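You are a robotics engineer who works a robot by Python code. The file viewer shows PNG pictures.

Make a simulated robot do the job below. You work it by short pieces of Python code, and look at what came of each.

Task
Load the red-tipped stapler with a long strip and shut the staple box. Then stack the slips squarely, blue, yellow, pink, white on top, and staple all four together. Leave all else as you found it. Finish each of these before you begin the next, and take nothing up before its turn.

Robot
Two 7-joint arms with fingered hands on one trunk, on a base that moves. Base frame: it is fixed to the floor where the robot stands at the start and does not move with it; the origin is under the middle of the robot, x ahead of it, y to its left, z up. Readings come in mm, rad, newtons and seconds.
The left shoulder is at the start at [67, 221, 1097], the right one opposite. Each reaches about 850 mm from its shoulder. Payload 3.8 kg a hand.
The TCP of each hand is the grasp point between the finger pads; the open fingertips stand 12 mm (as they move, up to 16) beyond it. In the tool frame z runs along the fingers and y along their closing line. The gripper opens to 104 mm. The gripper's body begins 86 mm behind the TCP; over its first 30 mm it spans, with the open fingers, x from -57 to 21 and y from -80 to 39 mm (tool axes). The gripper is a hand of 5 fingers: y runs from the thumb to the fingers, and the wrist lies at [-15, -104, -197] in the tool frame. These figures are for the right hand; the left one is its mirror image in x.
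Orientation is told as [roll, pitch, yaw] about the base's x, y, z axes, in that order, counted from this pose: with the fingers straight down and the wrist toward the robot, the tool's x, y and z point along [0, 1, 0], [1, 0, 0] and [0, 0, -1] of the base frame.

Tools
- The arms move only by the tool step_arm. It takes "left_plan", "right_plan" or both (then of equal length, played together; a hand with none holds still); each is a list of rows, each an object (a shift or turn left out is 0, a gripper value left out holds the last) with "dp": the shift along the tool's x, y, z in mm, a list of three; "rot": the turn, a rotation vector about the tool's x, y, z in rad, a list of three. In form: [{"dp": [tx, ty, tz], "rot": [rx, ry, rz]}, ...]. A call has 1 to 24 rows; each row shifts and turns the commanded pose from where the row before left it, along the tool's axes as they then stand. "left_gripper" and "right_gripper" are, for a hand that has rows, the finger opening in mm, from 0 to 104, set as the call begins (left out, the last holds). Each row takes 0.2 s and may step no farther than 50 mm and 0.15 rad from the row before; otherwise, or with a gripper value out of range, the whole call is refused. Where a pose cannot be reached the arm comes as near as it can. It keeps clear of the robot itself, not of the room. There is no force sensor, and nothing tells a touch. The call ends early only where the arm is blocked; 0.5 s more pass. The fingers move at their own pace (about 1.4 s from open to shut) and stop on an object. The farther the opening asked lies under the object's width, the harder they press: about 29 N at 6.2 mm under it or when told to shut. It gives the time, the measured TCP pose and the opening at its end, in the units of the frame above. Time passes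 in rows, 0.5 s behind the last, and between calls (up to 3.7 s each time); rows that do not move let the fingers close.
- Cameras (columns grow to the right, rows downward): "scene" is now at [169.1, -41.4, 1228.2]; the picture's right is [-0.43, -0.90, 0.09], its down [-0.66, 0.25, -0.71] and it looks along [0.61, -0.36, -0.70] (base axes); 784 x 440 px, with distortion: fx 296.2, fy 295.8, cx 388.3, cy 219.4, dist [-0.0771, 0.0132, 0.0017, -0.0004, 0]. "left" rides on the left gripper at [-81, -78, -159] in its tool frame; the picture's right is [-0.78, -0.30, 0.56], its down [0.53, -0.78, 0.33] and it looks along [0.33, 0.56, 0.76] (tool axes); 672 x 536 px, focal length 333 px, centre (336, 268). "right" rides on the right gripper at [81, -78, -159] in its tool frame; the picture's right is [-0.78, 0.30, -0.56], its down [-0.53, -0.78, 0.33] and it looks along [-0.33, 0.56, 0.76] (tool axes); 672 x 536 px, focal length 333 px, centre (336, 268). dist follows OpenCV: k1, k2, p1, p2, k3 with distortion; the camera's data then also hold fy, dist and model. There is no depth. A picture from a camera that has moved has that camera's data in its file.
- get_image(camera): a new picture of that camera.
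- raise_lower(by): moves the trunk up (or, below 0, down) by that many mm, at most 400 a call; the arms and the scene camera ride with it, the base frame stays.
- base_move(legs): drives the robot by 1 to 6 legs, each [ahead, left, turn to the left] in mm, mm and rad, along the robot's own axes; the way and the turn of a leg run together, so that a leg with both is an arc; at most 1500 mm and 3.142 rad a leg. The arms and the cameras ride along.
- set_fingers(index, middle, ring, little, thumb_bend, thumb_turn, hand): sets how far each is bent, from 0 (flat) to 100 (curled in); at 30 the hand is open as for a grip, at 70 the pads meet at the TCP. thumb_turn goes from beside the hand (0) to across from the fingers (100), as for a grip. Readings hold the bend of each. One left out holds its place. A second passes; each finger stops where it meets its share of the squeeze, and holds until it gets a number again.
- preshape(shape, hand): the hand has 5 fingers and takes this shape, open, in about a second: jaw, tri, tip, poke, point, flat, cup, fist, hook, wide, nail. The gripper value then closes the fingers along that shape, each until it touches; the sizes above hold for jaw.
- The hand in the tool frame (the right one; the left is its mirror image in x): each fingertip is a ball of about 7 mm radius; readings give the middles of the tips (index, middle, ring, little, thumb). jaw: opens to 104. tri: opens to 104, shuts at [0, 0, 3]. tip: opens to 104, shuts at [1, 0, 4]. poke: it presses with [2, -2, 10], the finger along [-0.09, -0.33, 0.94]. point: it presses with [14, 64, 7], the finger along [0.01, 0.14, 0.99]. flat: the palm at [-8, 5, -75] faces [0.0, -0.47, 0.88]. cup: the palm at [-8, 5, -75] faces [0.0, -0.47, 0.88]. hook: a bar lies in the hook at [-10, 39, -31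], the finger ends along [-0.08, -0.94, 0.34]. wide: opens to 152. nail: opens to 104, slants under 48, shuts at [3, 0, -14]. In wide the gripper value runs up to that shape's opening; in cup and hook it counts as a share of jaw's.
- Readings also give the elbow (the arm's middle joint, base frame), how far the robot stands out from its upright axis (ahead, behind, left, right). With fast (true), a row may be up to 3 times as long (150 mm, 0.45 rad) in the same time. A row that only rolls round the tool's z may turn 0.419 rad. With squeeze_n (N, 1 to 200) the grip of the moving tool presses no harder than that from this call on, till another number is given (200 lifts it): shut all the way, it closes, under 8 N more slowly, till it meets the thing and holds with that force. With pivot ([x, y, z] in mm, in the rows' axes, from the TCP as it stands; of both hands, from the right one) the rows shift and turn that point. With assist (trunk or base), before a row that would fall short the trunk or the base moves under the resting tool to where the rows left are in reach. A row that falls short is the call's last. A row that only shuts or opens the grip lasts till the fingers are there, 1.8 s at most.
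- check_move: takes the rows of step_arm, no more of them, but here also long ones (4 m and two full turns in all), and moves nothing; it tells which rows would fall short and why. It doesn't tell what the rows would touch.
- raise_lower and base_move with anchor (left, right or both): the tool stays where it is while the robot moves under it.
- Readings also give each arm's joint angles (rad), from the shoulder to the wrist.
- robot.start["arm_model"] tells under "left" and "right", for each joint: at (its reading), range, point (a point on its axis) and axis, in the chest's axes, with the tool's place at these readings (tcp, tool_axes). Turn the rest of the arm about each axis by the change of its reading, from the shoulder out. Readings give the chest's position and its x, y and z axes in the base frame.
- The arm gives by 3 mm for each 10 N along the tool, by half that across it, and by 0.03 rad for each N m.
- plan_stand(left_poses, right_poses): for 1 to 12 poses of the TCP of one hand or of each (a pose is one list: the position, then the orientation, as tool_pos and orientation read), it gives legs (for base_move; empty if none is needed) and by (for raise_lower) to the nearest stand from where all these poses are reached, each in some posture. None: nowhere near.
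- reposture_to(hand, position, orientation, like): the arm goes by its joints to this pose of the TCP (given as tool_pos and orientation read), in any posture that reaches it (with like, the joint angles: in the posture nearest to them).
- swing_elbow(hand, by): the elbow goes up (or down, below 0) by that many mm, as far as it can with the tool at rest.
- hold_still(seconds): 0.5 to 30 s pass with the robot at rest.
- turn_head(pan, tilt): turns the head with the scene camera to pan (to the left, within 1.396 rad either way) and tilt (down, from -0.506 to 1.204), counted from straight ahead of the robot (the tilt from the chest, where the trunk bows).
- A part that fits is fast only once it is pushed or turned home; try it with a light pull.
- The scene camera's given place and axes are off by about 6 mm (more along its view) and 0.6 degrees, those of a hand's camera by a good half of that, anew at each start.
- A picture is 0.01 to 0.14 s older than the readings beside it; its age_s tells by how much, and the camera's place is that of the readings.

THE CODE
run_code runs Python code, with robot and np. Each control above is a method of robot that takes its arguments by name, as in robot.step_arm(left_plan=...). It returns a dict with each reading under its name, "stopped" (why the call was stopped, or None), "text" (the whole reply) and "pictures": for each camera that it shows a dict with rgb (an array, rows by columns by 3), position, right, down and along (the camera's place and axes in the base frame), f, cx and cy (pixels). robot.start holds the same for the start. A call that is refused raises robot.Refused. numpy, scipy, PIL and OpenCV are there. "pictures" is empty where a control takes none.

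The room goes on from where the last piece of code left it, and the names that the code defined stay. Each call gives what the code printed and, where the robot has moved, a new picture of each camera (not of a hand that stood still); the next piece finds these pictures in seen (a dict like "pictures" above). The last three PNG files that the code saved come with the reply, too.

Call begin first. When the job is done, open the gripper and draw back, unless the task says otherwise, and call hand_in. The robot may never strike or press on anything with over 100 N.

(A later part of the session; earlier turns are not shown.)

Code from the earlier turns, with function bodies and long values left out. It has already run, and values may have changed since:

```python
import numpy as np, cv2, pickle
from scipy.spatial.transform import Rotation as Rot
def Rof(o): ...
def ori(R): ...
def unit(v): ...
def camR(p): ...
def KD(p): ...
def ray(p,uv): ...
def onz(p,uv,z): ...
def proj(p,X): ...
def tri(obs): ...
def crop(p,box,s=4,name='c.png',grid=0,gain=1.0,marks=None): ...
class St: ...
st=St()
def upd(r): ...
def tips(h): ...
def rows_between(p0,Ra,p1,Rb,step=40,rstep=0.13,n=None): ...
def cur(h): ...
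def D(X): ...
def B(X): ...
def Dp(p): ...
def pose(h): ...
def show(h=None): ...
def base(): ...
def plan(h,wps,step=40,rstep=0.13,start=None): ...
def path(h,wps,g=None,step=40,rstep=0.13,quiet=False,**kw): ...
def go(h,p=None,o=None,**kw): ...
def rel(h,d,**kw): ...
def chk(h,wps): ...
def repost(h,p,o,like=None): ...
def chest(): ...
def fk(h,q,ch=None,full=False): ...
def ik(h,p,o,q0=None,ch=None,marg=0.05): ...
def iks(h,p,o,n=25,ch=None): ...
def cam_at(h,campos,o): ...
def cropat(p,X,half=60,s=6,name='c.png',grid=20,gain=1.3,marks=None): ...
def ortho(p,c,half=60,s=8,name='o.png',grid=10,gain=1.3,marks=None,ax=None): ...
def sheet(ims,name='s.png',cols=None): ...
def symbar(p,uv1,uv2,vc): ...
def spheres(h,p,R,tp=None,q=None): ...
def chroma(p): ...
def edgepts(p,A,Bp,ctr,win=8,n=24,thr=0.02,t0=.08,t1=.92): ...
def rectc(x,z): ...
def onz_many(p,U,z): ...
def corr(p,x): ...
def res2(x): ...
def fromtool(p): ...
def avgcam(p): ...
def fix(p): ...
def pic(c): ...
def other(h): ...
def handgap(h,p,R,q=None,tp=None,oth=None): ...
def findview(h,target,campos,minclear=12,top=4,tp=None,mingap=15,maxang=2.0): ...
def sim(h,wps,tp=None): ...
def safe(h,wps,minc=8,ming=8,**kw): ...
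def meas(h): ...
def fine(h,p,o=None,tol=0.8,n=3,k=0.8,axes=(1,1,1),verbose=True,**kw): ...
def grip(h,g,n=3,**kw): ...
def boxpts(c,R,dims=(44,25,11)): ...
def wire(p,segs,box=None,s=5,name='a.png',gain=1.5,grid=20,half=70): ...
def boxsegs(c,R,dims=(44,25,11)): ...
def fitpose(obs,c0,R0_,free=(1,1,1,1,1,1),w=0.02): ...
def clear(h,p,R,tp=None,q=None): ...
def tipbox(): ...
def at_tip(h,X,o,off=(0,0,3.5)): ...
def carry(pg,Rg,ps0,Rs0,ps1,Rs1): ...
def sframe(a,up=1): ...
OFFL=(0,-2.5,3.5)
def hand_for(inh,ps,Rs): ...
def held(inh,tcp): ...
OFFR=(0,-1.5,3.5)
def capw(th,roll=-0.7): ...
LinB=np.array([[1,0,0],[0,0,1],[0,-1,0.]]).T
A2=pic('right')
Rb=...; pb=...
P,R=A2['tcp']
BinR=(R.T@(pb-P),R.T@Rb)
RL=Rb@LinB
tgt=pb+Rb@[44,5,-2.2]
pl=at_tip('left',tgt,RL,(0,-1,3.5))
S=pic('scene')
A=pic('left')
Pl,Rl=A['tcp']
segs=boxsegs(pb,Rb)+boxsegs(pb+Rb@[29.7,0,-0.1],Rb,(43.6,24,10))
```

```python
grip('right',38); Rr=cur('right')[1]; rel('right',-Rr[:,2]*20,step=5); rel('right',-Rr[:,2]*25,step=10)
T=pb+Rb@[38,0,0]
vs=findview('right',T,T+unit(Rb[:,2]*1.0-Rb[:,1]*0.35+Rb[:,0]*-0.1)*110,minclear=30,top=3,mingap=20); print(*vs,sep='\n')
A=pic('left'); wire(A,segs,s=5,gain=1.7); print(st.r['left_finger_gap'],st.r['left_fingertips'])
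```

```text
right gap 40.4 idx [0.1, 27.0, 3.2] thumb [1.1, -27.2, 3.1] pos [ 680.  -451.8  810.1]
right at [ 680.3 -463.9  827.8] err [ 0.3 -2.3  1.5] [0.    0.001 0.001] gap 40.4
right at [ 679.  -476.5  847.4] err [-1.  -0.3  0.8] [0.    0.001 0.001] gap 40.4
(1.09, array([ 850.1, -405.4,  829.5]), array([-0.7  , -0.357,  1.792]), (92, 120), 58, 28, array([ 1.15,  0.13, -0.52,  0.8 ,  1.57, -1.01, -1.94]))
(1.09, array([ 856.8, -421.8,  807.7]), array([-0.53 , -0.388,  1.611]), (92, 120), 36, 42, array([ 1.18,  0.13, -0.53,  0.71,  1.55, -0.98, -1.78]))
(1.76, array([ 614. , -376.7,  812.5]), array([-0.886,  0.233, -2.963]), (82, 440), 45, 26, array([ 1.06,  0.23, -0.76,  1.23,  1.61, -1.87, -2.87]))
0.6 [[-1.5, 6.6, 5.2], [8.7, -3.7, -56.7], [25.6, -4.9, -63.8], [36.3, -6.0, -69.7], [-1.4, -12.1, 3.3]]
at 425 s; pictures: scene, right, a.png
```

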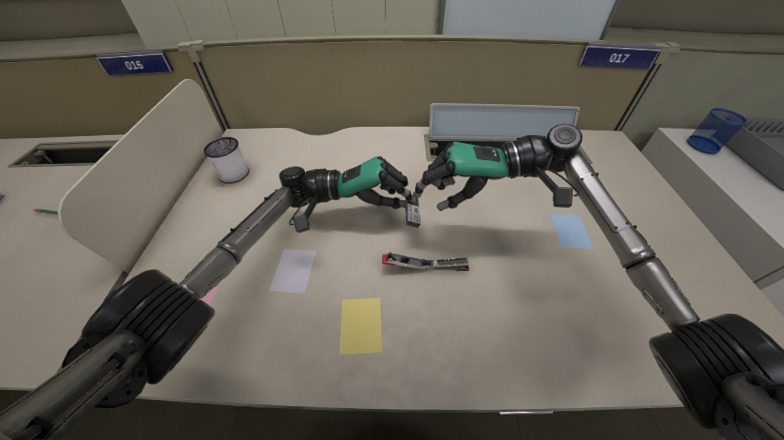

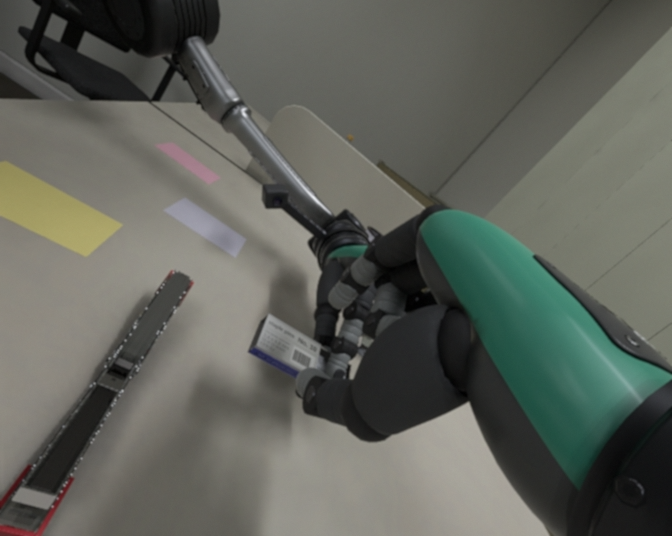

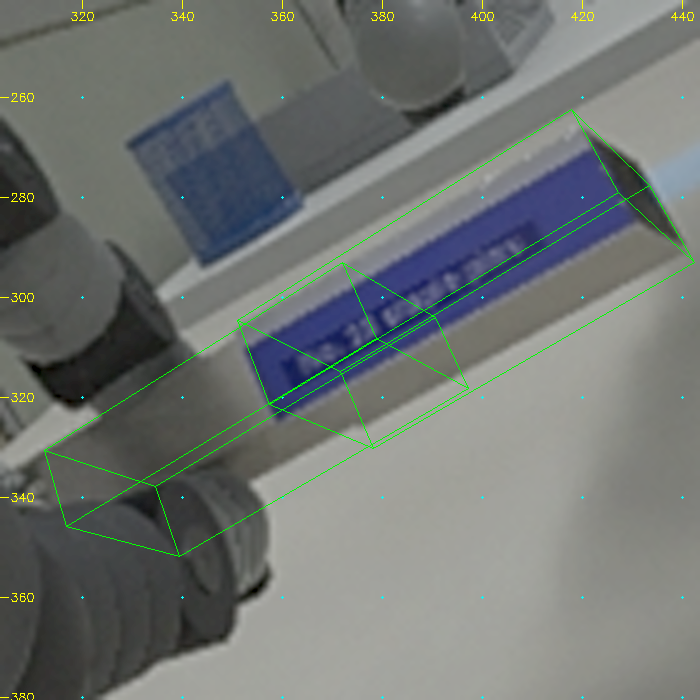

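```python
rel('right',-Rr[:,2]*45,step=15); grip('right',5)
p0=cur('right')[0]
safe('right',[(p0+[120,0,0],None),([830,-450,850],[-0.3,-0.45,1.57])],ming=15)
A2=pic('right'); print(A2['position']); Rb2=Rb@Rot.from_rotvec([-0.2,0,0]).as_matrix()
sheet([ortho(A2,pb+Rb@[30,0,0],(32,22),10,None,5,1.4,ax=(Rb2[:,0],Rb2[:,1])),cropat(A2,pb+Rb@[30,0,0],55,4,None,0,1.4)],'a.png')
```

```text
right at [ 679.4 -504.2  882.9] err [-0.6 -1.9 -0.3] [0.    0.001 0.001] gap 40.4
right gap 5.5 idx [0.9, 9.0, 3.6] thumb [-0.6, -10.3, 2.7] pos [ 679.4 -504.   883.2]
NOT MOVED right ikerr 15.7 clear 84.4 gap 61.5 [ 1.55  0.02 -0.58  0.06  1.74 -1.3  -1.89]
[ 601.593 -651.207  966.615]
at 429 s; pictures: scene, right, a.png
```

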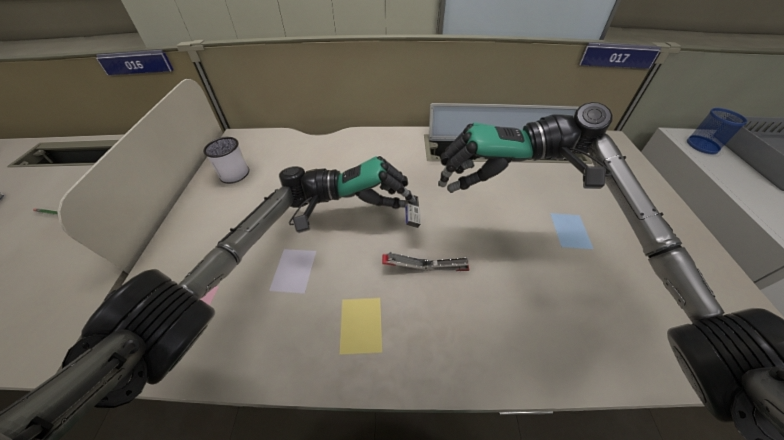

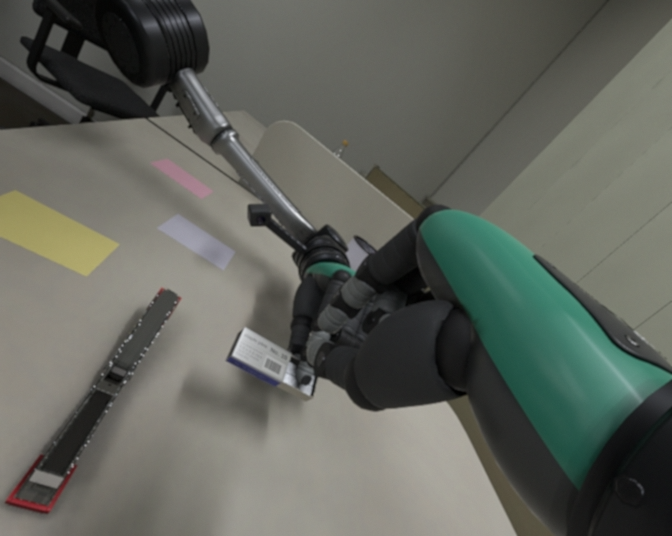

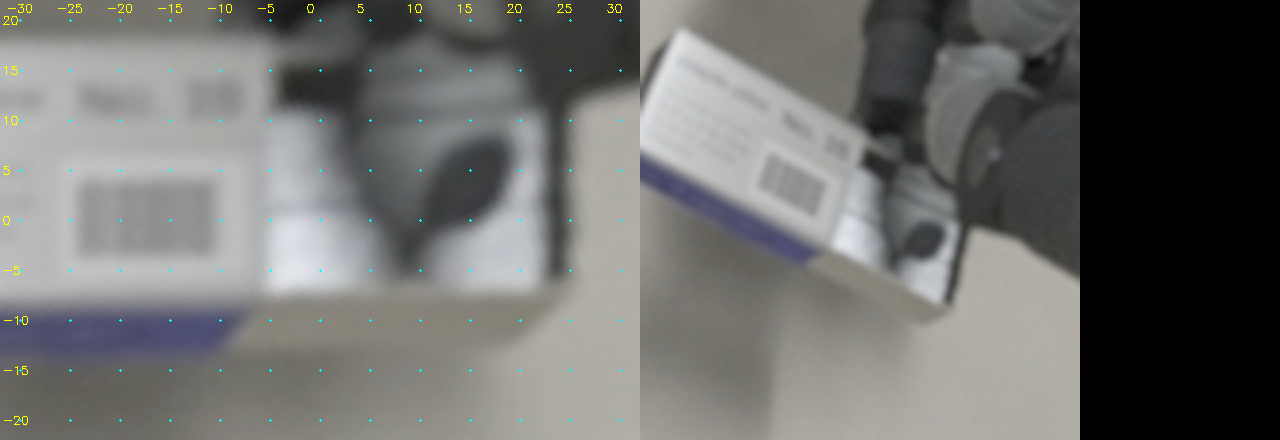

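```python
u0=proj(A2,pb+Rb@[30,0,0])[0]; x0,y0=int(u0[0]-55),int(u0[1]-55); c2=lambda x,y:((x-640)/4+x0-.5,y/4+y0-.5)
pb2,Rb2=fitpose([(A,(-22,12.5,5.5),(419,265)),(A,(-22,12.5,-5.5),(430,286)),(A,(-22,-12.5,-5.5),(441.5,291.5)),(A,(22,12.5,5.5),(352,307)),(A,(22,12.5,-5.5),(359,324.5)),
 (A2,(-22,12.5,5.5),c2(682,30)),(A2,(22,12.5,5.5),c2(866,133)),(A2,(22,-12.5,5.5),c2(824,244)),(A2,(22,-12.5,-5.5),c2(808,266))],pb,Rb)
Pl,Rl=A['tcp']; BinL=(Rl.T@(pb2-Pl),Rl.T@Rb2); print(BinL[0],Rot.from_matrix(Rb.T@Rb2).as_rotvec())
print('tips in box',(Pl+A['ft']['left'][[0,4]]@Rl.T-pb2)@Rb2)
def tiltpose(phi,h,c=(700,-400)):
    # box axis along u, rolled by phi; lowest sleeve edge h over the desk; the far rim at v=c[1]
    Rb_=Rot.from_euler('x',phi).as_matrix()
    low=min((Rb_@[0,y,z])[2] for y in(-12.5,12.5) for z in(-5.5,5.5)); rim=Rb_@[0,-12,5]
    return hand_for(BinL,np.array([c[0]-37,c[1]-rim[1],750+h-low]),Rb_)
for ph in (60,90,110,130,140):
    p,R=tiltpose(np.radians(ph),5); q,e=ik('left',p,R); print(ph,p.round(0),ori(R),e,q,clear('left',p,R,None,q).round(0))
```

```text
px res 2.09
[-38.617  -0.746   6.866] [-0.196 -0.039 -0.008]
tips in box [[ 37.333   0.7     6.336]
 [ 36.796   6.016 -11.685]]
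60 [ 702. -387.  775.] [-0.007 -0.338 -1.535] 0.003873957252910403 [ 1.142  0.5   -1.031  1.203  1.903 -1.082 -1.236] [ 13.  68.  75.  80.   9. 118. 126.  68.  99.  61.  37. 142. 136. 124. 164. 159. 154. 149.]
90 [ 702. -396.  775.] [ 0.011  0.185 -1.537] 0.036605453926848115 [ 1.439  0.361 -1.366  1.198  1.57  -1.193 -0.807] [  9.  72.  80.  86.  15. 162. 188.  82. 132.  56.  62. 197. 150. 186. 211. 219. 214. 210.]
110 [ 702. -403.  775.] [ 0.025  0.534 -1.532] 0.02466612889405359 [ 1.558  0.132 -1.524  1.016  1.433 -1.374 -0.674] [  8.  67.  74.  80.  19. 168. 198.  77. 133.  43.  71. 206. 210. 196. 246. 238. 231. 224.]
130 [ 702. -409.  773.] [ 0.046  0.883 -1.518] 0.012853422738441176 [ 1.586 -0.219 -1.677  0.587  1.342 -1.542 -0.718] [  6.  53.  59.  64.  21. 150. 179.  57. 113.  21.  70. 188. 230. 177. 247. 235. 222. 210.]
140 [ 702. -412.  771.] [ 0.065  1.057 -1.503] 10.337339729858991 [ 1.514 -0.351 -1.571  0.421  1.077 -1.626 -0.76 ] [  4.  44.  49.  53.  21. 133. 159.  43.  96.   8.  65. 169. 217. 162. 234. 221. 208. 195.]
at 429 s; pictures: none, as the robot has not moved
```

```python
C_=(700,-335)
safe('right',[([700,-600,860],[0,-0.6,1.57])])
p,R=tiltpose(np.radians(55),22,C_); p2,R2=tiltpose(np.radians(88),5,C_)
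safe('left',[(p,R),(p2,R2)],step=12,rstep=0.07,minc=3)
safe('right',[([750,-470,800],[0,-0.75,1.57])],ming=20)
A2=pic('right'); cropat(A2,[700,-335,760],50,7,'a.png',0,1.5); print(st.r['left_finger_gap'])
for ph in (110,130,140):
    p,R=tiltpose(np.radians(ph),5,C_); print(ph,sim('left',[(p,R)]))
```

```text
right at [ 702.7 -602.8  860.5] err [ 2.7 -2.8  0.5] [ 0.004 -0.    -0.002] gap 5.2
left at [ 700.8 -329.8  775.8] err [-0.8  0.3  1. ] [-0.005  0.    -0.001] gap 0.1
right at [ 752.1 -472.1  800.8] err [ 2.1 -2.1  0.8] [ 0.    -0.004  0.003] gap 5.2
0.1
110 (0.0, 8.2, 43.2, array([ 1.49,  0.32, -1.42,  1.17,  1.36, -1.42, -0.72]))
130 (0.0, 5.6, 20.5, array([ 1.55,  0.06, -1.58,  0.92,  1.23, -1.59, -0.67]))
140 (0.1, 3.9, 6.9, array([ 1.54, -0.11, -1.66,  0.71,  1.18, -1.65, -0.7 ]))
at 435 s; pictures: scene, right, left, a.png
```

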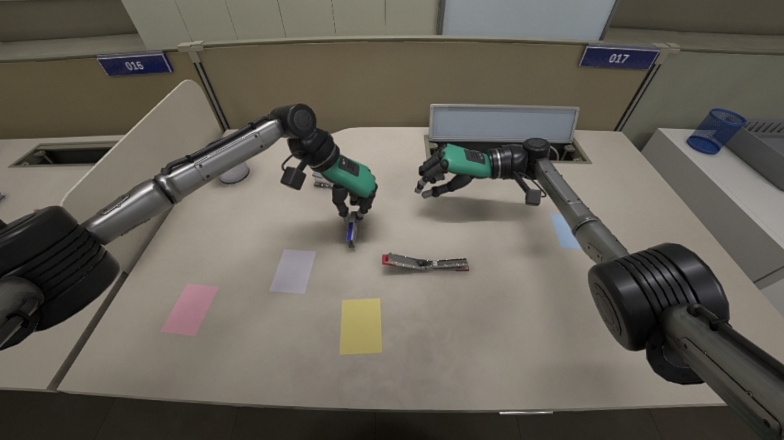

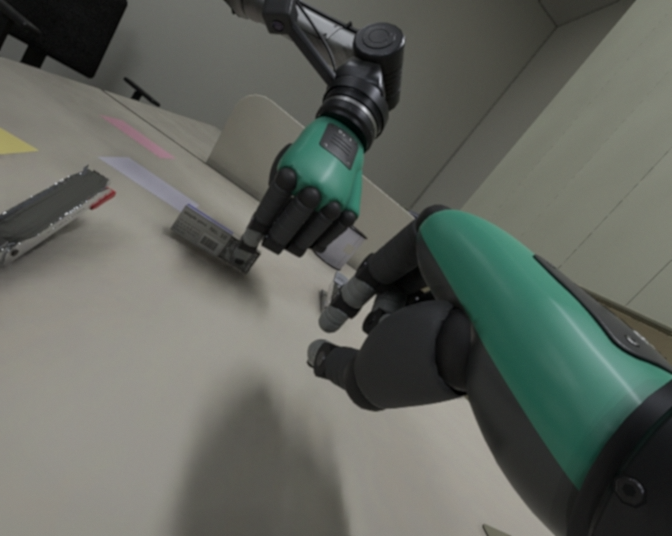

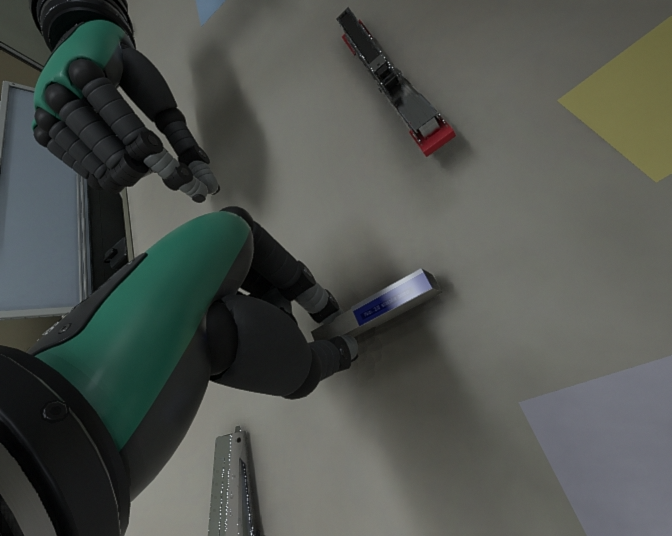

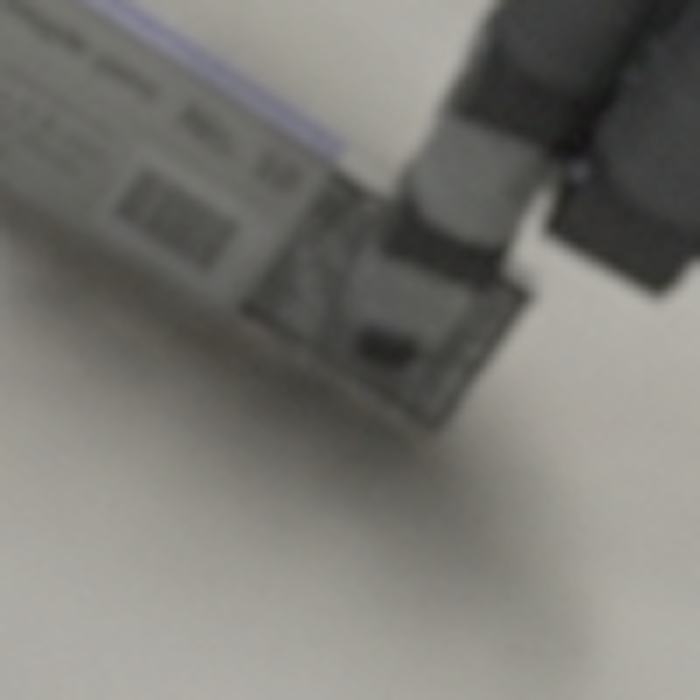

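```python
rel('right',[0,-35,0])
out=[]
for ph in (105,120,135):
    p,R=tiltpose(np.radians(ph),5,C_); go('left',p,R,step=5,rstep=0.05); upd(robot.hold_still(seconds=0.5))
    A=pic('left'); A2=pic('right'); out+=[cropat(A,[700,-338,757],45,4,None,0,1.5),cropat(A2,[700,-338,757],36,5,None,0,1.5)]
sheet(out[::2]+out[1::2],'a.png',3)
```

```text
right at [ 750.8 -506.4  802.5] err [ 0.8 -1.4  2.5] [ 0.004 -0.004  0.001] gap 5.2
left at [ 701.9 -335.4  775.6] err [0.3 0.4 0.5] [-0.011 -0.007  0.002] gap 1.4
left at [ 701.1 -341.1  774.5] err [-0.5 -0.3  0.2] [-0.005 -0.002  0.002] gap 0.4
left at [ 702.7 -345.8  771.9] err [ 1.1 -0.3 -0.3] [-0.008  0.001  0.003] gap 0.4
at 442 s; pictures: scene, right, left, a.png
```

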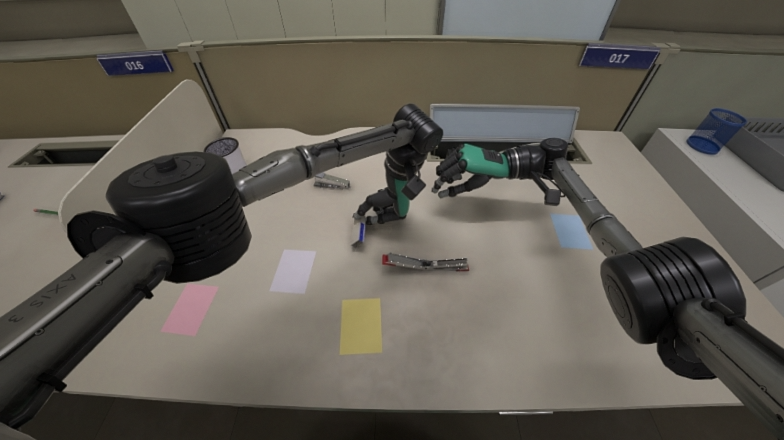

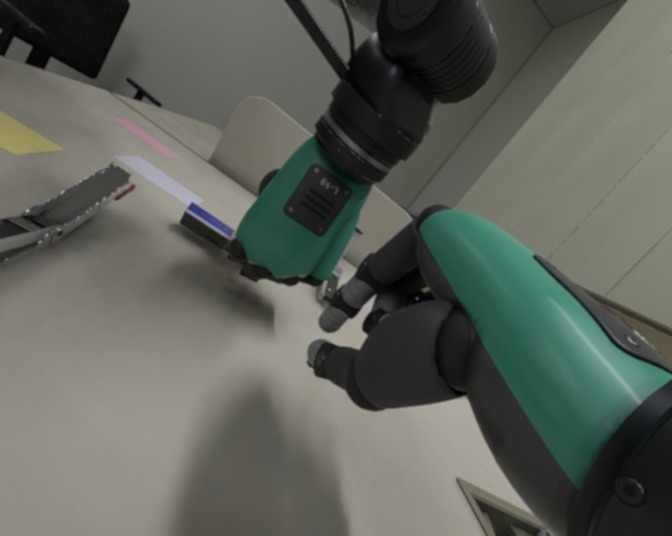

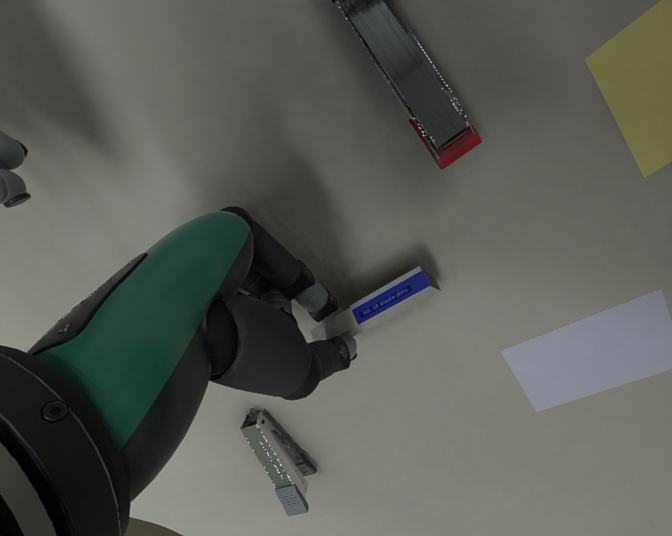

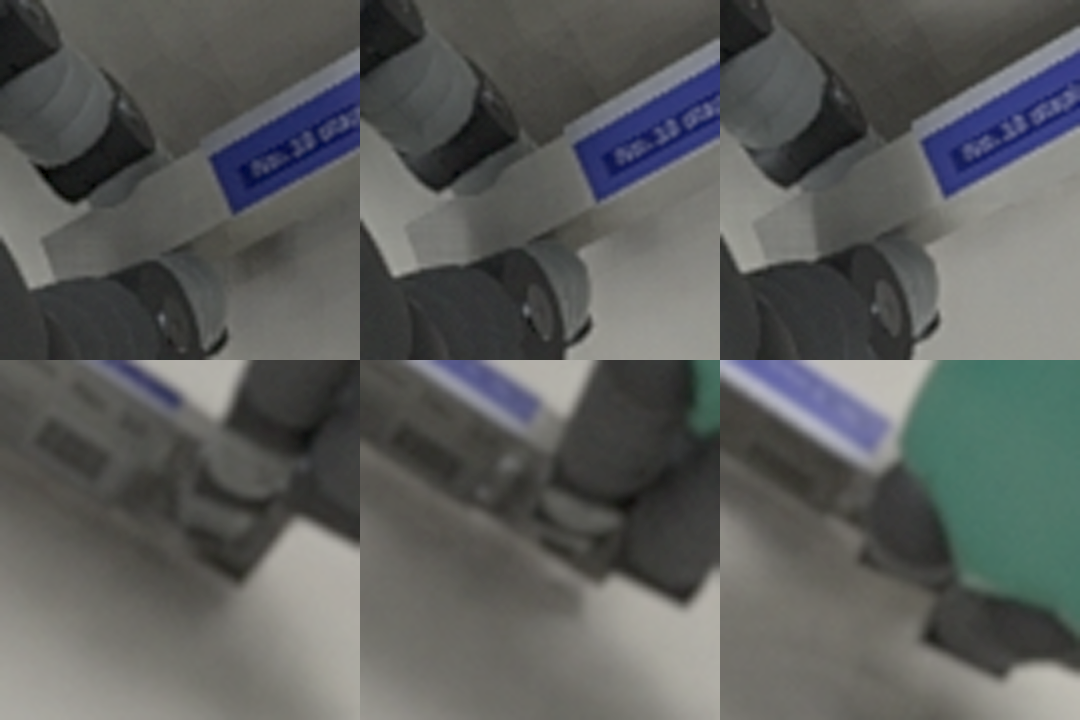

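```python
p,R=tiltpose(np.radians(90),6,C_); p2,R2=tiltpose(np.radians(50),30,(660,-400))
safe('left',[(p,R),(p2,R2)],step=12,rstep=0.07,minc=2)
A=pic('left'); pb,Rb=held(BinL,A['tcp']); T=pb+Rb@[37,0,0]
for dist in (100,120):
    vs=findview('right',T,T+unit(Rb[:,2]*1.0-Rb[:,1]*0.3+Rb[:,0]*-0.25)*dist,minclear=25,top=3,mingap=20); print(*vs,sep='\n')
ortho(A,[700,-335,750],40,6,'a.png',10,1.5)
```

```text
left at [ 660.8 -383.8  798.3] err [-0.7  0.7 -0.7] [-0.005 -0.005  0.001] gap 0.3
(1.27, array([ 797.6, -370.5,  828.1]), array([-0.787, -0.577,  1.642]), (92, 120), 50, 22, array([ 0.76,  0.17, -0.46,  1.3 ,  1.49, -0.71, -1.75]))
(1.28, array([ 802.6, -382.7,  803.4]), array([-0.569, -0.619,  1.442]), (92, 120), 37, 35, array([ 0.78,  0.19, -0.48,  1.25,  1.46, -0.67, -1.54]))
(1.7, array([ 564. , -300.2,  794.9]), array([-1.082,  0.448, -3.13 ]), (82, 440), 30, 30, array([ 0.76,  0.22, -0.72,  1.6 ,  1.42, -1.56, -2.87]))
(0.95, array([ 773.5, -368.4,  804.1]), array([-0.117, -0.875,  1.27 ]), (112, 270), 31, 35, array([ 0.78,  0.11, -0.36,  1.08,  1.77, -0.91, -1.57]))
(1.29, array([ 792.9, -388.4,  835.9]), array([-0.787, -0.577,  1.642]), (92, 120), 52, 28, array([ 0.74,  0.21, -0.44,  1.36,  1.5 , -0.73, -1.72]))
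(1.31, array([ 798. , -400.5,  811.1]), array([-0.569, -0.619,  1.442]), (92, 120), 45, 43, array([ 0.76,  0.23, -0.47,  1.31,  1.47, -0.7 , -1.52]))
at 447 s; pictures: scene, left, a.png
```

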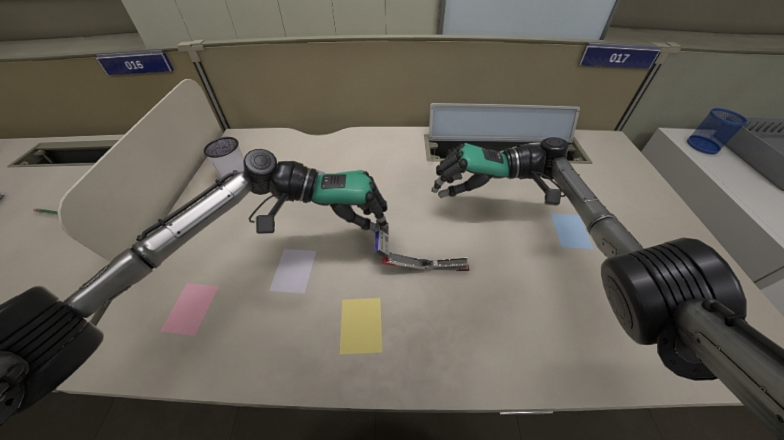

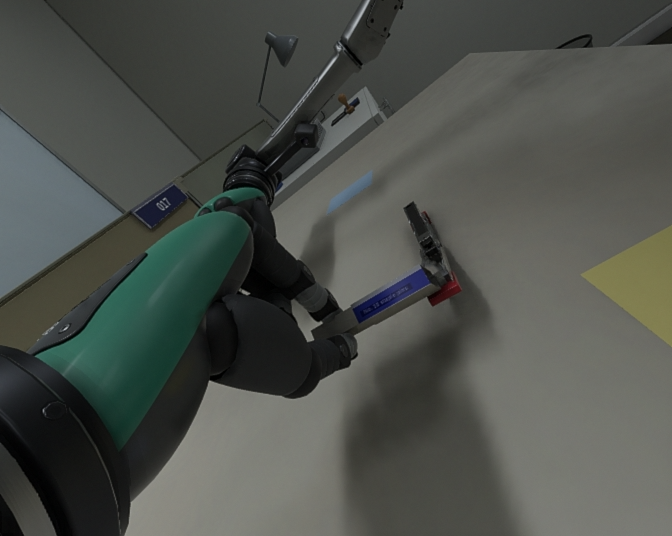

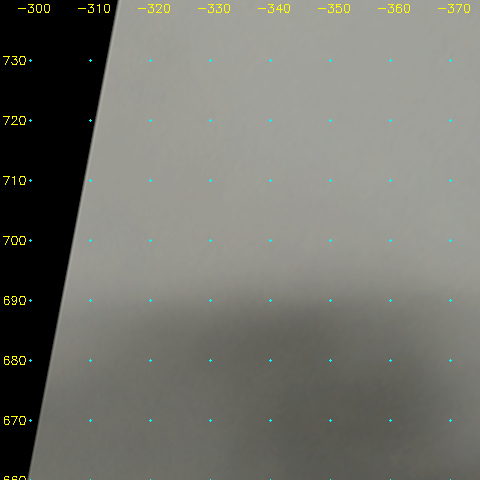

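```python
rel('left',[10,0,20],step=10)
safe('right',[([800,-470,830],[-0.4,-0.62,1.44]),([810,-388,826],[-0.569,-0.619,1.442])],ming=15)
A=pic('left'); pb,Rb=held(BinL,A['tcp']); A2=pic('right')
ortho(A2,pb+Rb@[32,0,0],(32,22),14,'a.png',5,1.5,ax=(Rb[:,0],Rb[:,1]))
```

```text
left at [ 671.6 -383.5  819.2] err [0.  1.1 0.2] [-0.005 -0.005  0.001] gap 0.3
right at [ 811.9 -387.2  827. ] err [1.9 0.8 1. ] [-0.003  0.    -0.002] gap 5.2
at 450 s; pictures: scene, right, left, a.png
```

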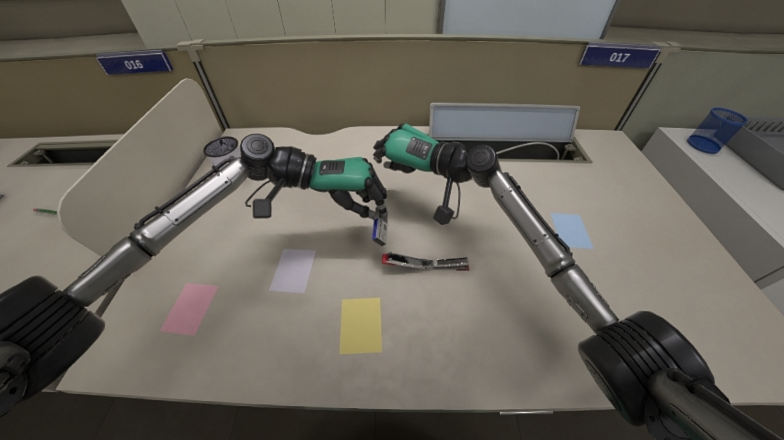

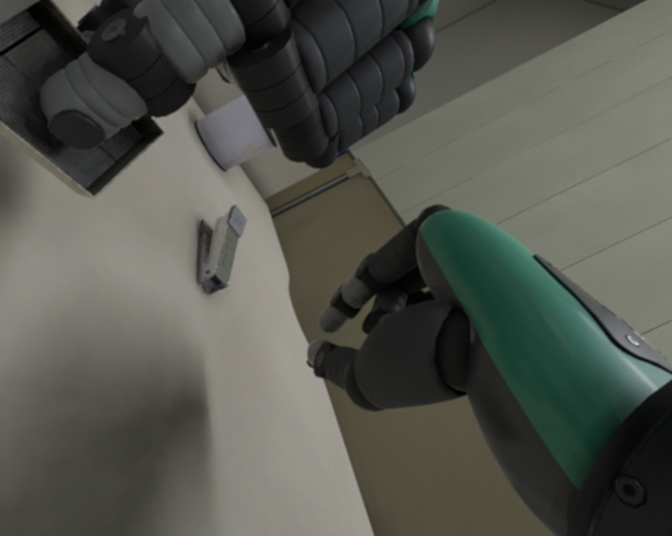

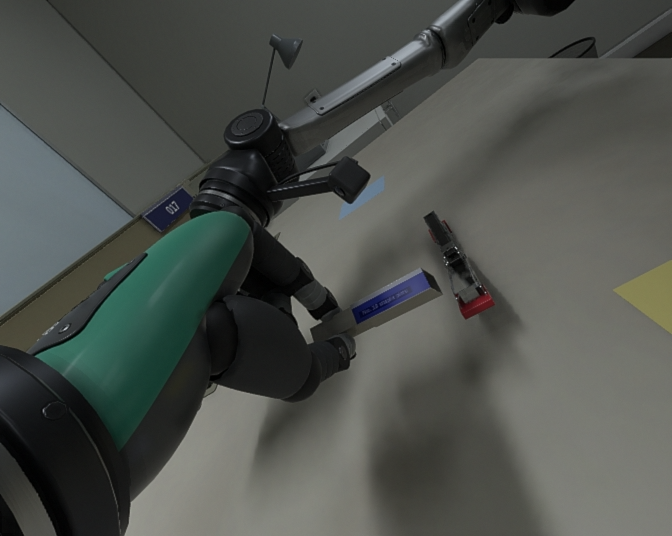

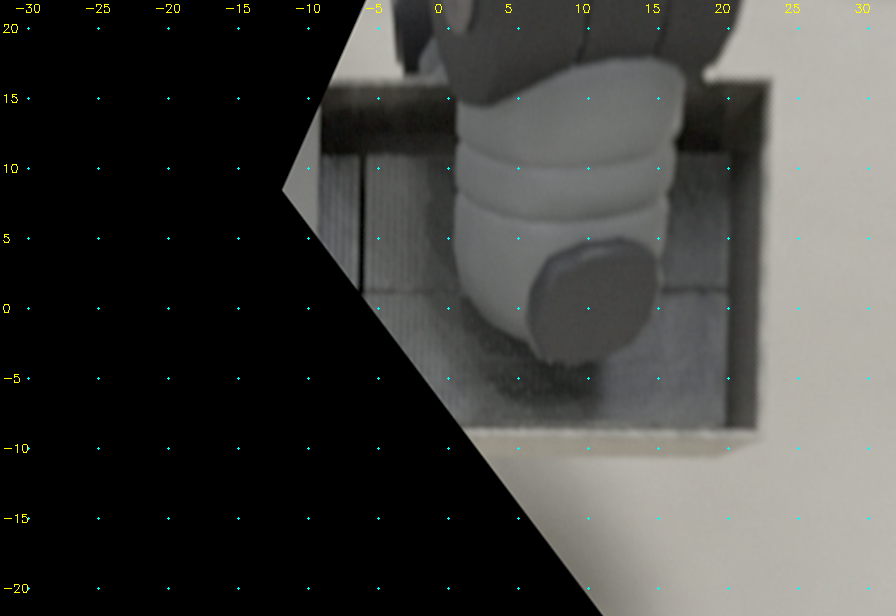

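```python
safe('right',[([800,-480,840],[-0.4,-0.62,1.44]),([690,-540,880],[0,-0.7,1.57])],ming=15); grip('right',38)
Rb=Rot.from_euler('x',0.72).as_matrix(); p,R=hand_for(BinL,np.array([690,-440,808.]),Rb)
safe('left',[(p,R)],step=15,rstep=0.08)
A=pic('left'); pb,Rb=held(BinL,A['tcp'])
RinB=np.array([[-1,0,0],[0,1,0],[0,0,-1.]]).T; RR=Rb@RinB; pr=at_tip('right',pb+Rb@[-13,0,2.5],RR,OFFR)
safe('right',[(pr-RR[:,2]*70,RR),(pr-RR[:,2]*28,RR)],ming=5); A2=pic('right')
segs=boxsegs(pb,Rb)+boxsegs(pb+Rb@[30.5,0,-0.1],Rb,(43.6,24,10))
sheet([wire(A,segs,s=4.5,name=None,gain=1.7),wire(A2,segs,s=4.5,name=None)],'a.png')
```

```text
right at [ 692.4 -539.3  879.4] err [ 2.4  0.7 -0.6] [-0.001 -0.007  0.001] gap 5.2
right gap 37.7 idx [0.2, 25.8, 3.6] thumb [-0.4, -26.5, 2.8] pos [ 692.2 -539.   879.2]
left at [ 728.  -435.4  813.2] err [-0.6 -0.1 -0. ] [-0.009 -0.007 -0.003] gap 3.5
right at [ 679.2 -462.6  834.1] err [ 3.3 -1.5 -0.2] [-0.001 -0.004 -0.001] gap 37.7
at 457 s; pictures: scene, right, left, a.png
```

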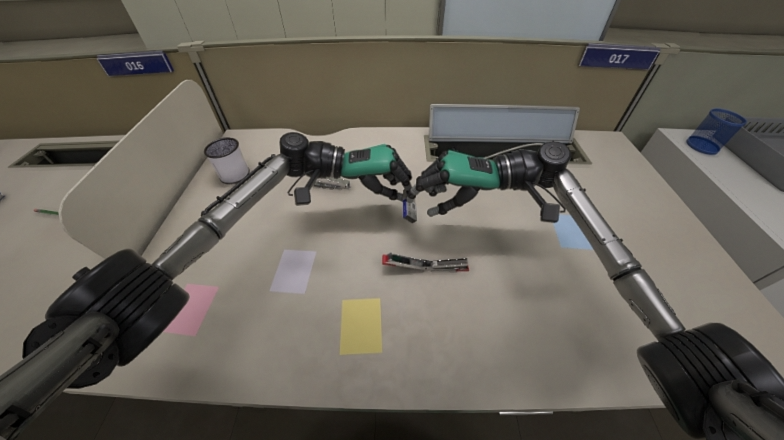

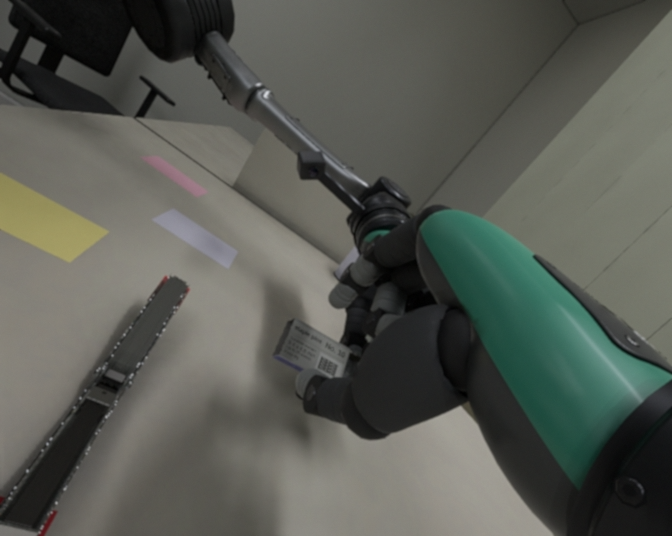

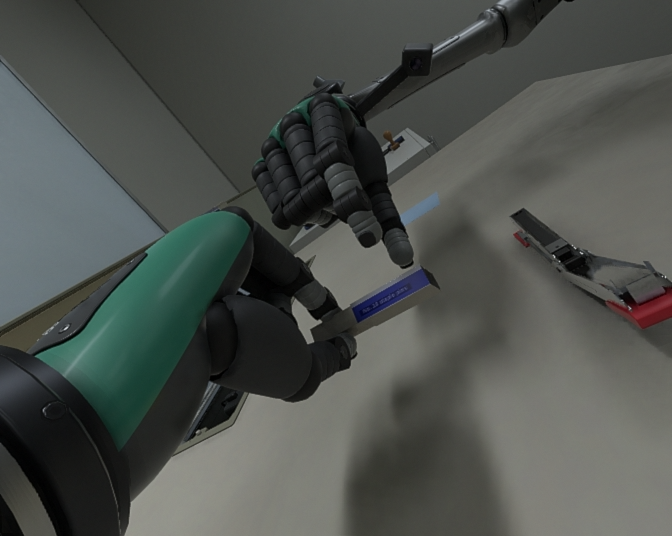

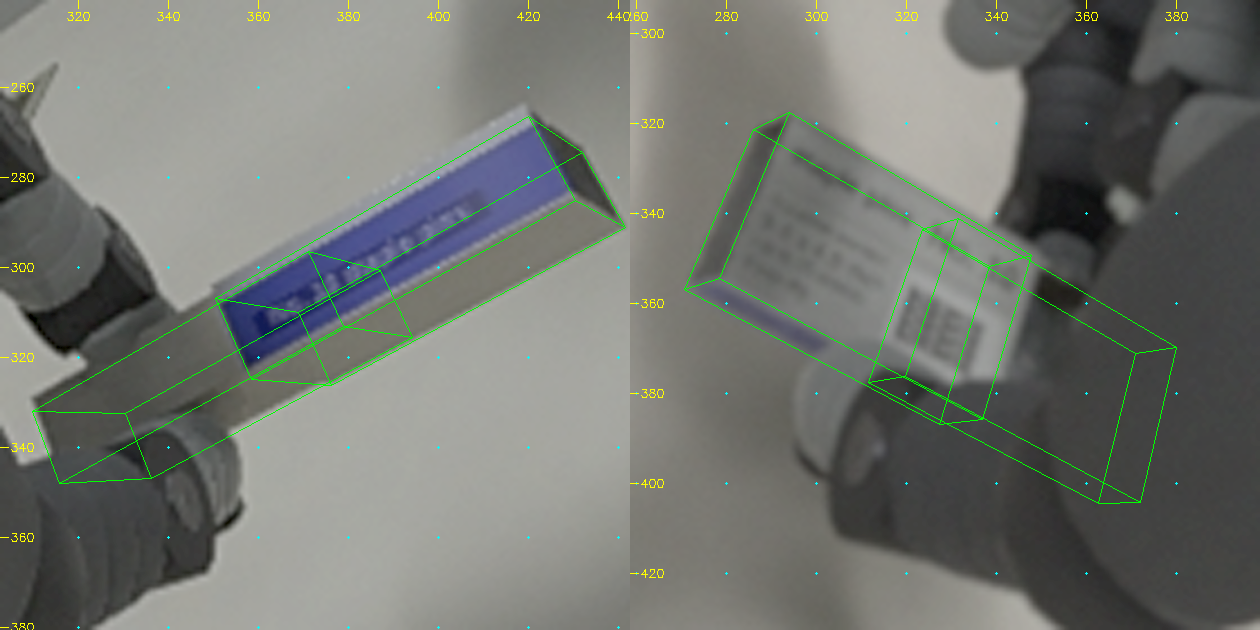

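```python
pb=pb+Rb@[0,0.5,0.8]; pr=at_tip('right',pb+Rb@[-13,0,1.2],RR,OFFR)
fine('right',pr-RR[:,2]*14,RR,tol=1,n=1,step=7); rel('right',RR[:,2]*14,step=5); fine('right',pr,RR,tol=0.8,n=1)
grip('right',0,8,squeeze_n=7)
grip('left',26)
A=pic('left'); A2=pic('right'); segs=boxsegs(pb,Rb)+boxsegs(pb+Rb@[30.5,0,-0.1],Rb,(43.6,24,10))
sheet([wire(A,segs,s=4.5,name=None,gain=1.7),wire(A2,segs,s=4.5,name=None)],'a.png')
```

```text
right fine [ 676.9 -451.3  822.6] err [ 1.   0.1 -1.1] [-0.003 -0.004 -0.003] it 1 cmd [ 675.1 -450.8  822.7]
right at [ 676.  -442.4  811.9] err [ 0.9 -0.7 -0.2] [-0.002 -0.004 -0.002] gap 37.7
right fine [ 676.7 -441.6  814.2] err [0.7 0.6 1.1] [-0.003 -0.005 -0.003] it 1 cmd [ 675.3 -441.6  813. ]
right gap 23.4 idx [-0.5, 18.0, 3.7] thumb [0.2, -17.0, 3.2] pos [ 677.4 -442.   814.2]
left gap 27.2 idx [0.0, 19.7, 3.2] thumb [-0.2, -20.6, 3.1] pos [ 728.1 -435.9  813.7]
at 466 s; pictures: scene, right, left, a.png
```

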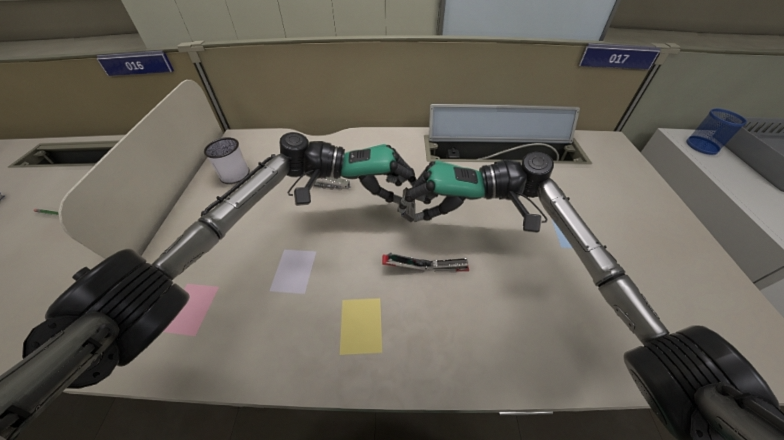

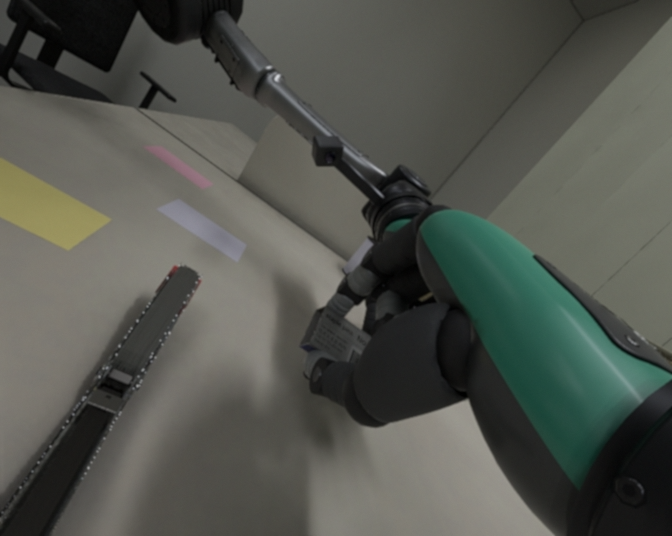

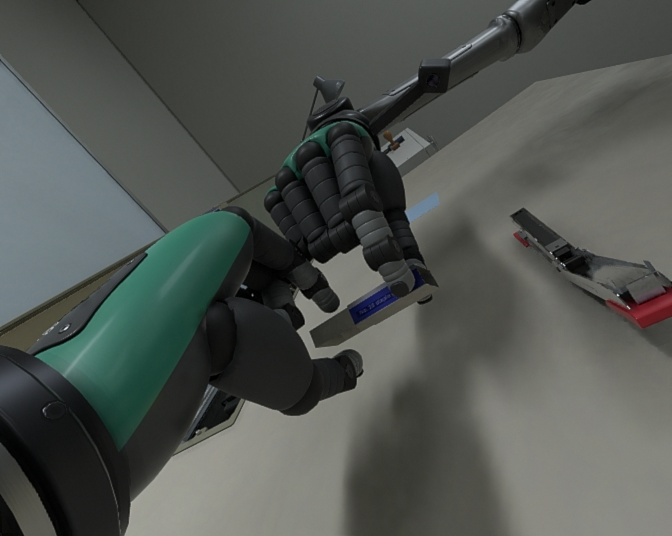

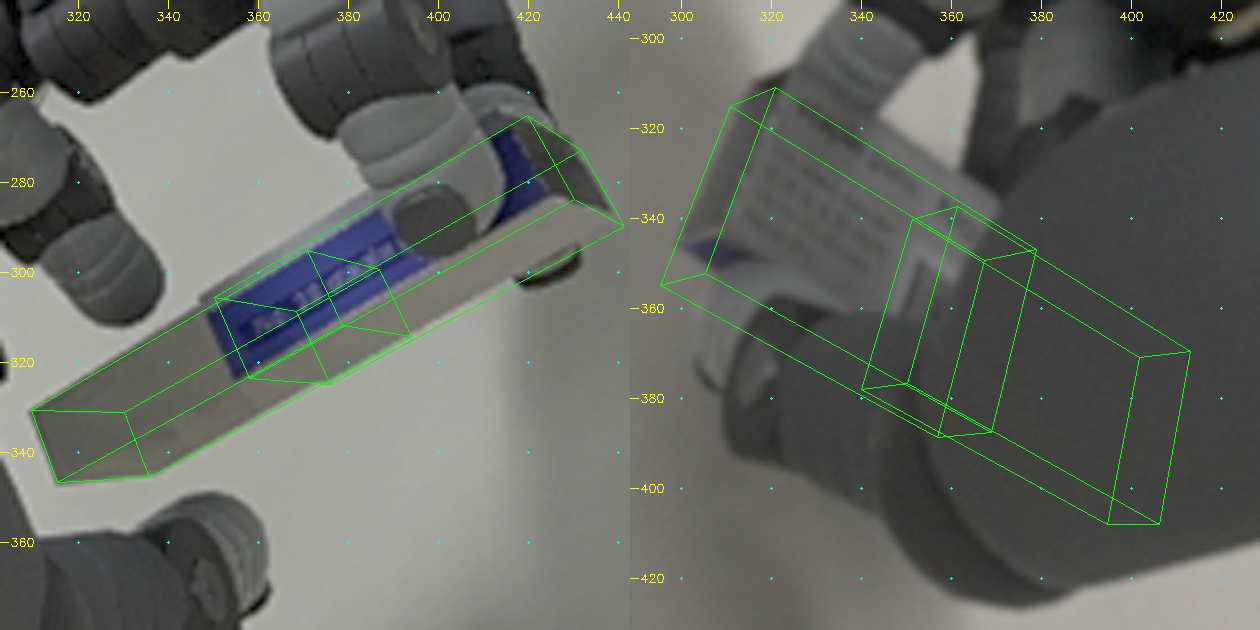

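```python
pb=pb+Rb@[0.5,1.8,0.5]; RL=Rb@LinB
pl=at_tip('left',pb+Rb@[14.5,2,0],RL,OFFL); pl0=at_tip('left',pb+Rb@[36,14,0],RL,OFFL)
grip('left',24)
path('left',[(pl0,RL),(pl-RL[:,2]*20,RL)],step=6,rstep=0.06); fine('left',pl-RL[:,2]*16,RL,tol=1,n=1); rel('left',RL[:,2]*16,step=4); print(meas('left')[0]-pl)
grip('left',0,8,squeeze_n=6)
A=pic('left'); o1=wire(A,segs,s=4.5,name=None,gain=1.7)
grip('right',38); Rr=cur('right')[1]; rel('right',-Rr[:,2]*20,step=5); rel('right',-Rr[:,2]*25,step=10)
A=pic('left'); A2=pic('right'); segs=boxsegs(pb,Rb)+boxsegs(pb+Rb@[30,0,-0.1],Rb,(43.6,24,10))
sheet([wire(A,segs,s=4.5,name=None,gain=1.7),wire(A2,segs,s=4.5,name=None)],'a.png')
```

```text
left gap 23.3 idx [0.3, 19.0, 4.0] thumb [0.6, -20.6, 2.5] pos [ 728.  -435.9  813.7]
left at [ 702.8 -421.9  828.4] err [-1.2 -0.3 -0.4] [-0.01  -0.002  0.001] gap 23.3
left fine [ 703.7 -424.1  825.9] err [-0.3  0.5 -0.3] [-0.01  -0.001  0.   ] it 1 cmd [ 705.1 -424.3  826.7]
left at [ 704.6 -435.2  816.8] err [-0.5  1.1  0.5] [-0.011 -0.001 -0.001] gap 23.2
[0.483 2.215 0.731]
left gap 11.7 idx [-1.3, 11.6, 2.9] thumb [0.7, -11.7, 3.2] pos [ 705.2 -435.5  816.8]
right gap 38.6 idx [-0.1, 26.1, 4.3] thumb [0.6, -26.9, 2.8] pos [ 677.2 -442.3  813.6]
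right at [ 677.2 -455.4  829.1] err [ 2.  -0.6  0.9] [-0.003 -0.004 -0.003] gap 38.3
right at [ 675.6 -471.   848.1] err [0.6 0.1 1. ] [-0.003 -0.006 -0.004] gap 38.3
at 480 s; pictures: scene, right, left, a.png
```

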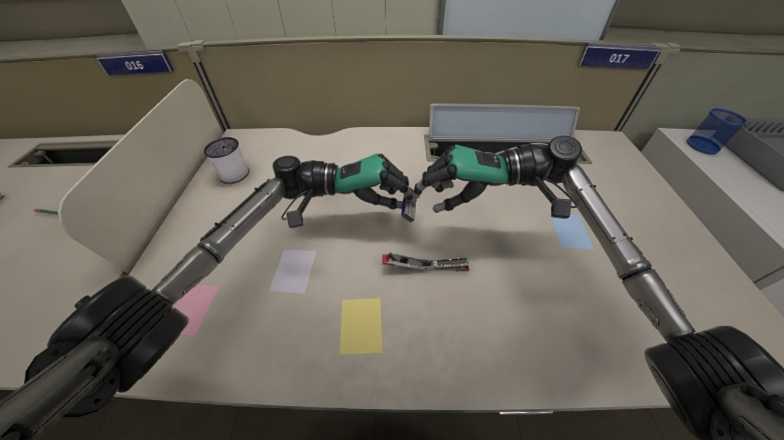

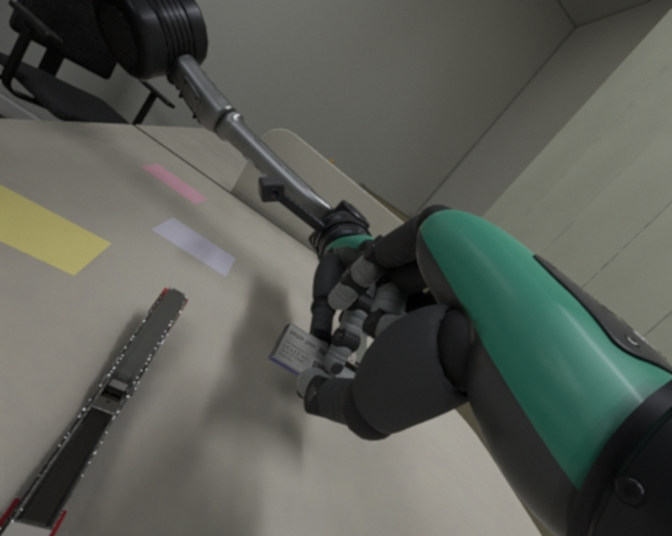

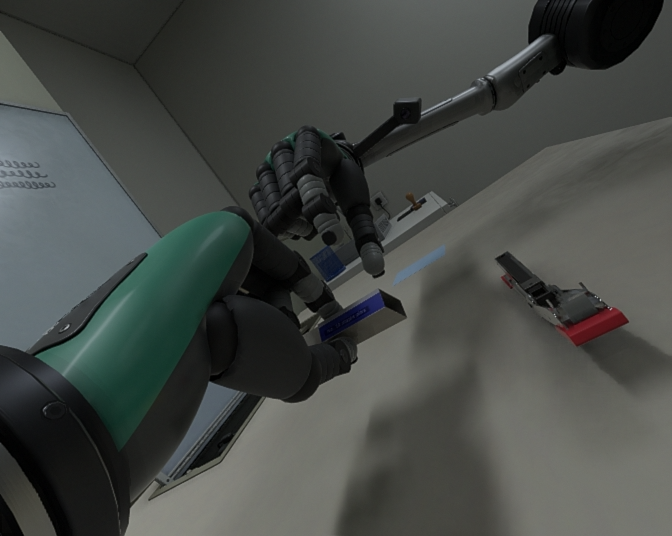

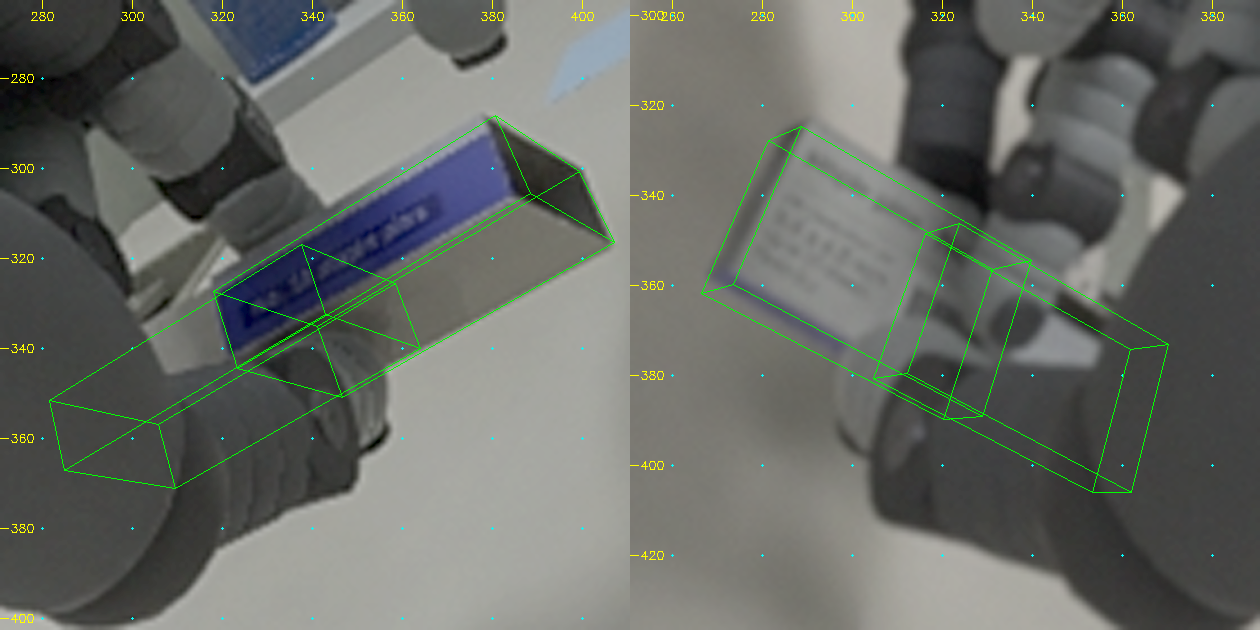

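```python
Pl,Rl=A['tcp']; BinL=(Rl.T@(pb-Pl),Rl.T@Rb); print(BinL[0])
safe('right',[([700,-580,870],[0,-0.7,1.57])])
C_=(725,-345)
p,R=tiltpose(np.radians(55),25,C_); p2,R2=tiltpose(np.radians(86),7,C_)
safe('left',[(p,R),(p2,R2)],step=12,rstep=0.07,minc=3)
safe('right',[([770,-490,800],[0,-0.75,1.57])],ming=20)
p2,R2=tiltpose(np.radians(90),2,C_); fine('left',p2,R2,tol=0.8,n=2)
out=[]
for ph in (90,98,106):
    if ph>90: p,R=tiltpose(np.radians(ph),2,C_); go('left',p+cur('left')[0]-p2,R,step=5,rstep=0.03); p2=p
    A2=pic('right'); out+=[cropat(A2,[C_[0]-8,C_[1]-3,757],36,5,None,0,1.5)]
sheet(out,'a.png',3)
```

```text
[-14.688  -2.248   6.79 ]
right at [ 700.3 -579.7  868.1] err [ 0.3  0.3 -1.9] [ 0.    -0.005  0.   ] gap 38.3
left at [ 702.6 -340.2  776.2] err [-0.1  0.7 -0.6] [-0.011  0.001  0.003] gap 8.1
NOT MOVED right ikerr 8.6 clear 20.7 gap 89.4 [ 1.25  0.2  -0.46  0.33  1.89 -1.55 -1.8 ]
left fine [ 702.8 -342.   770.7] err [ 0.1  0.2 -0.6] [-0.012  0.002  0.002] it 0 cmd [ 702.7 -342.2  771.3]
left at [ 702.8 -343.9  772.2] err [0.1 0.9 0.6] [-0.008 -0.003  0.002] gap 7.9
left at [ 700.9 -347.3  772.4] err [-1.8  0.2  0.9] [-0.012  0.002  0.002] gap 7.9
at 490 s; pictures: scene, right, left, a.png
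```

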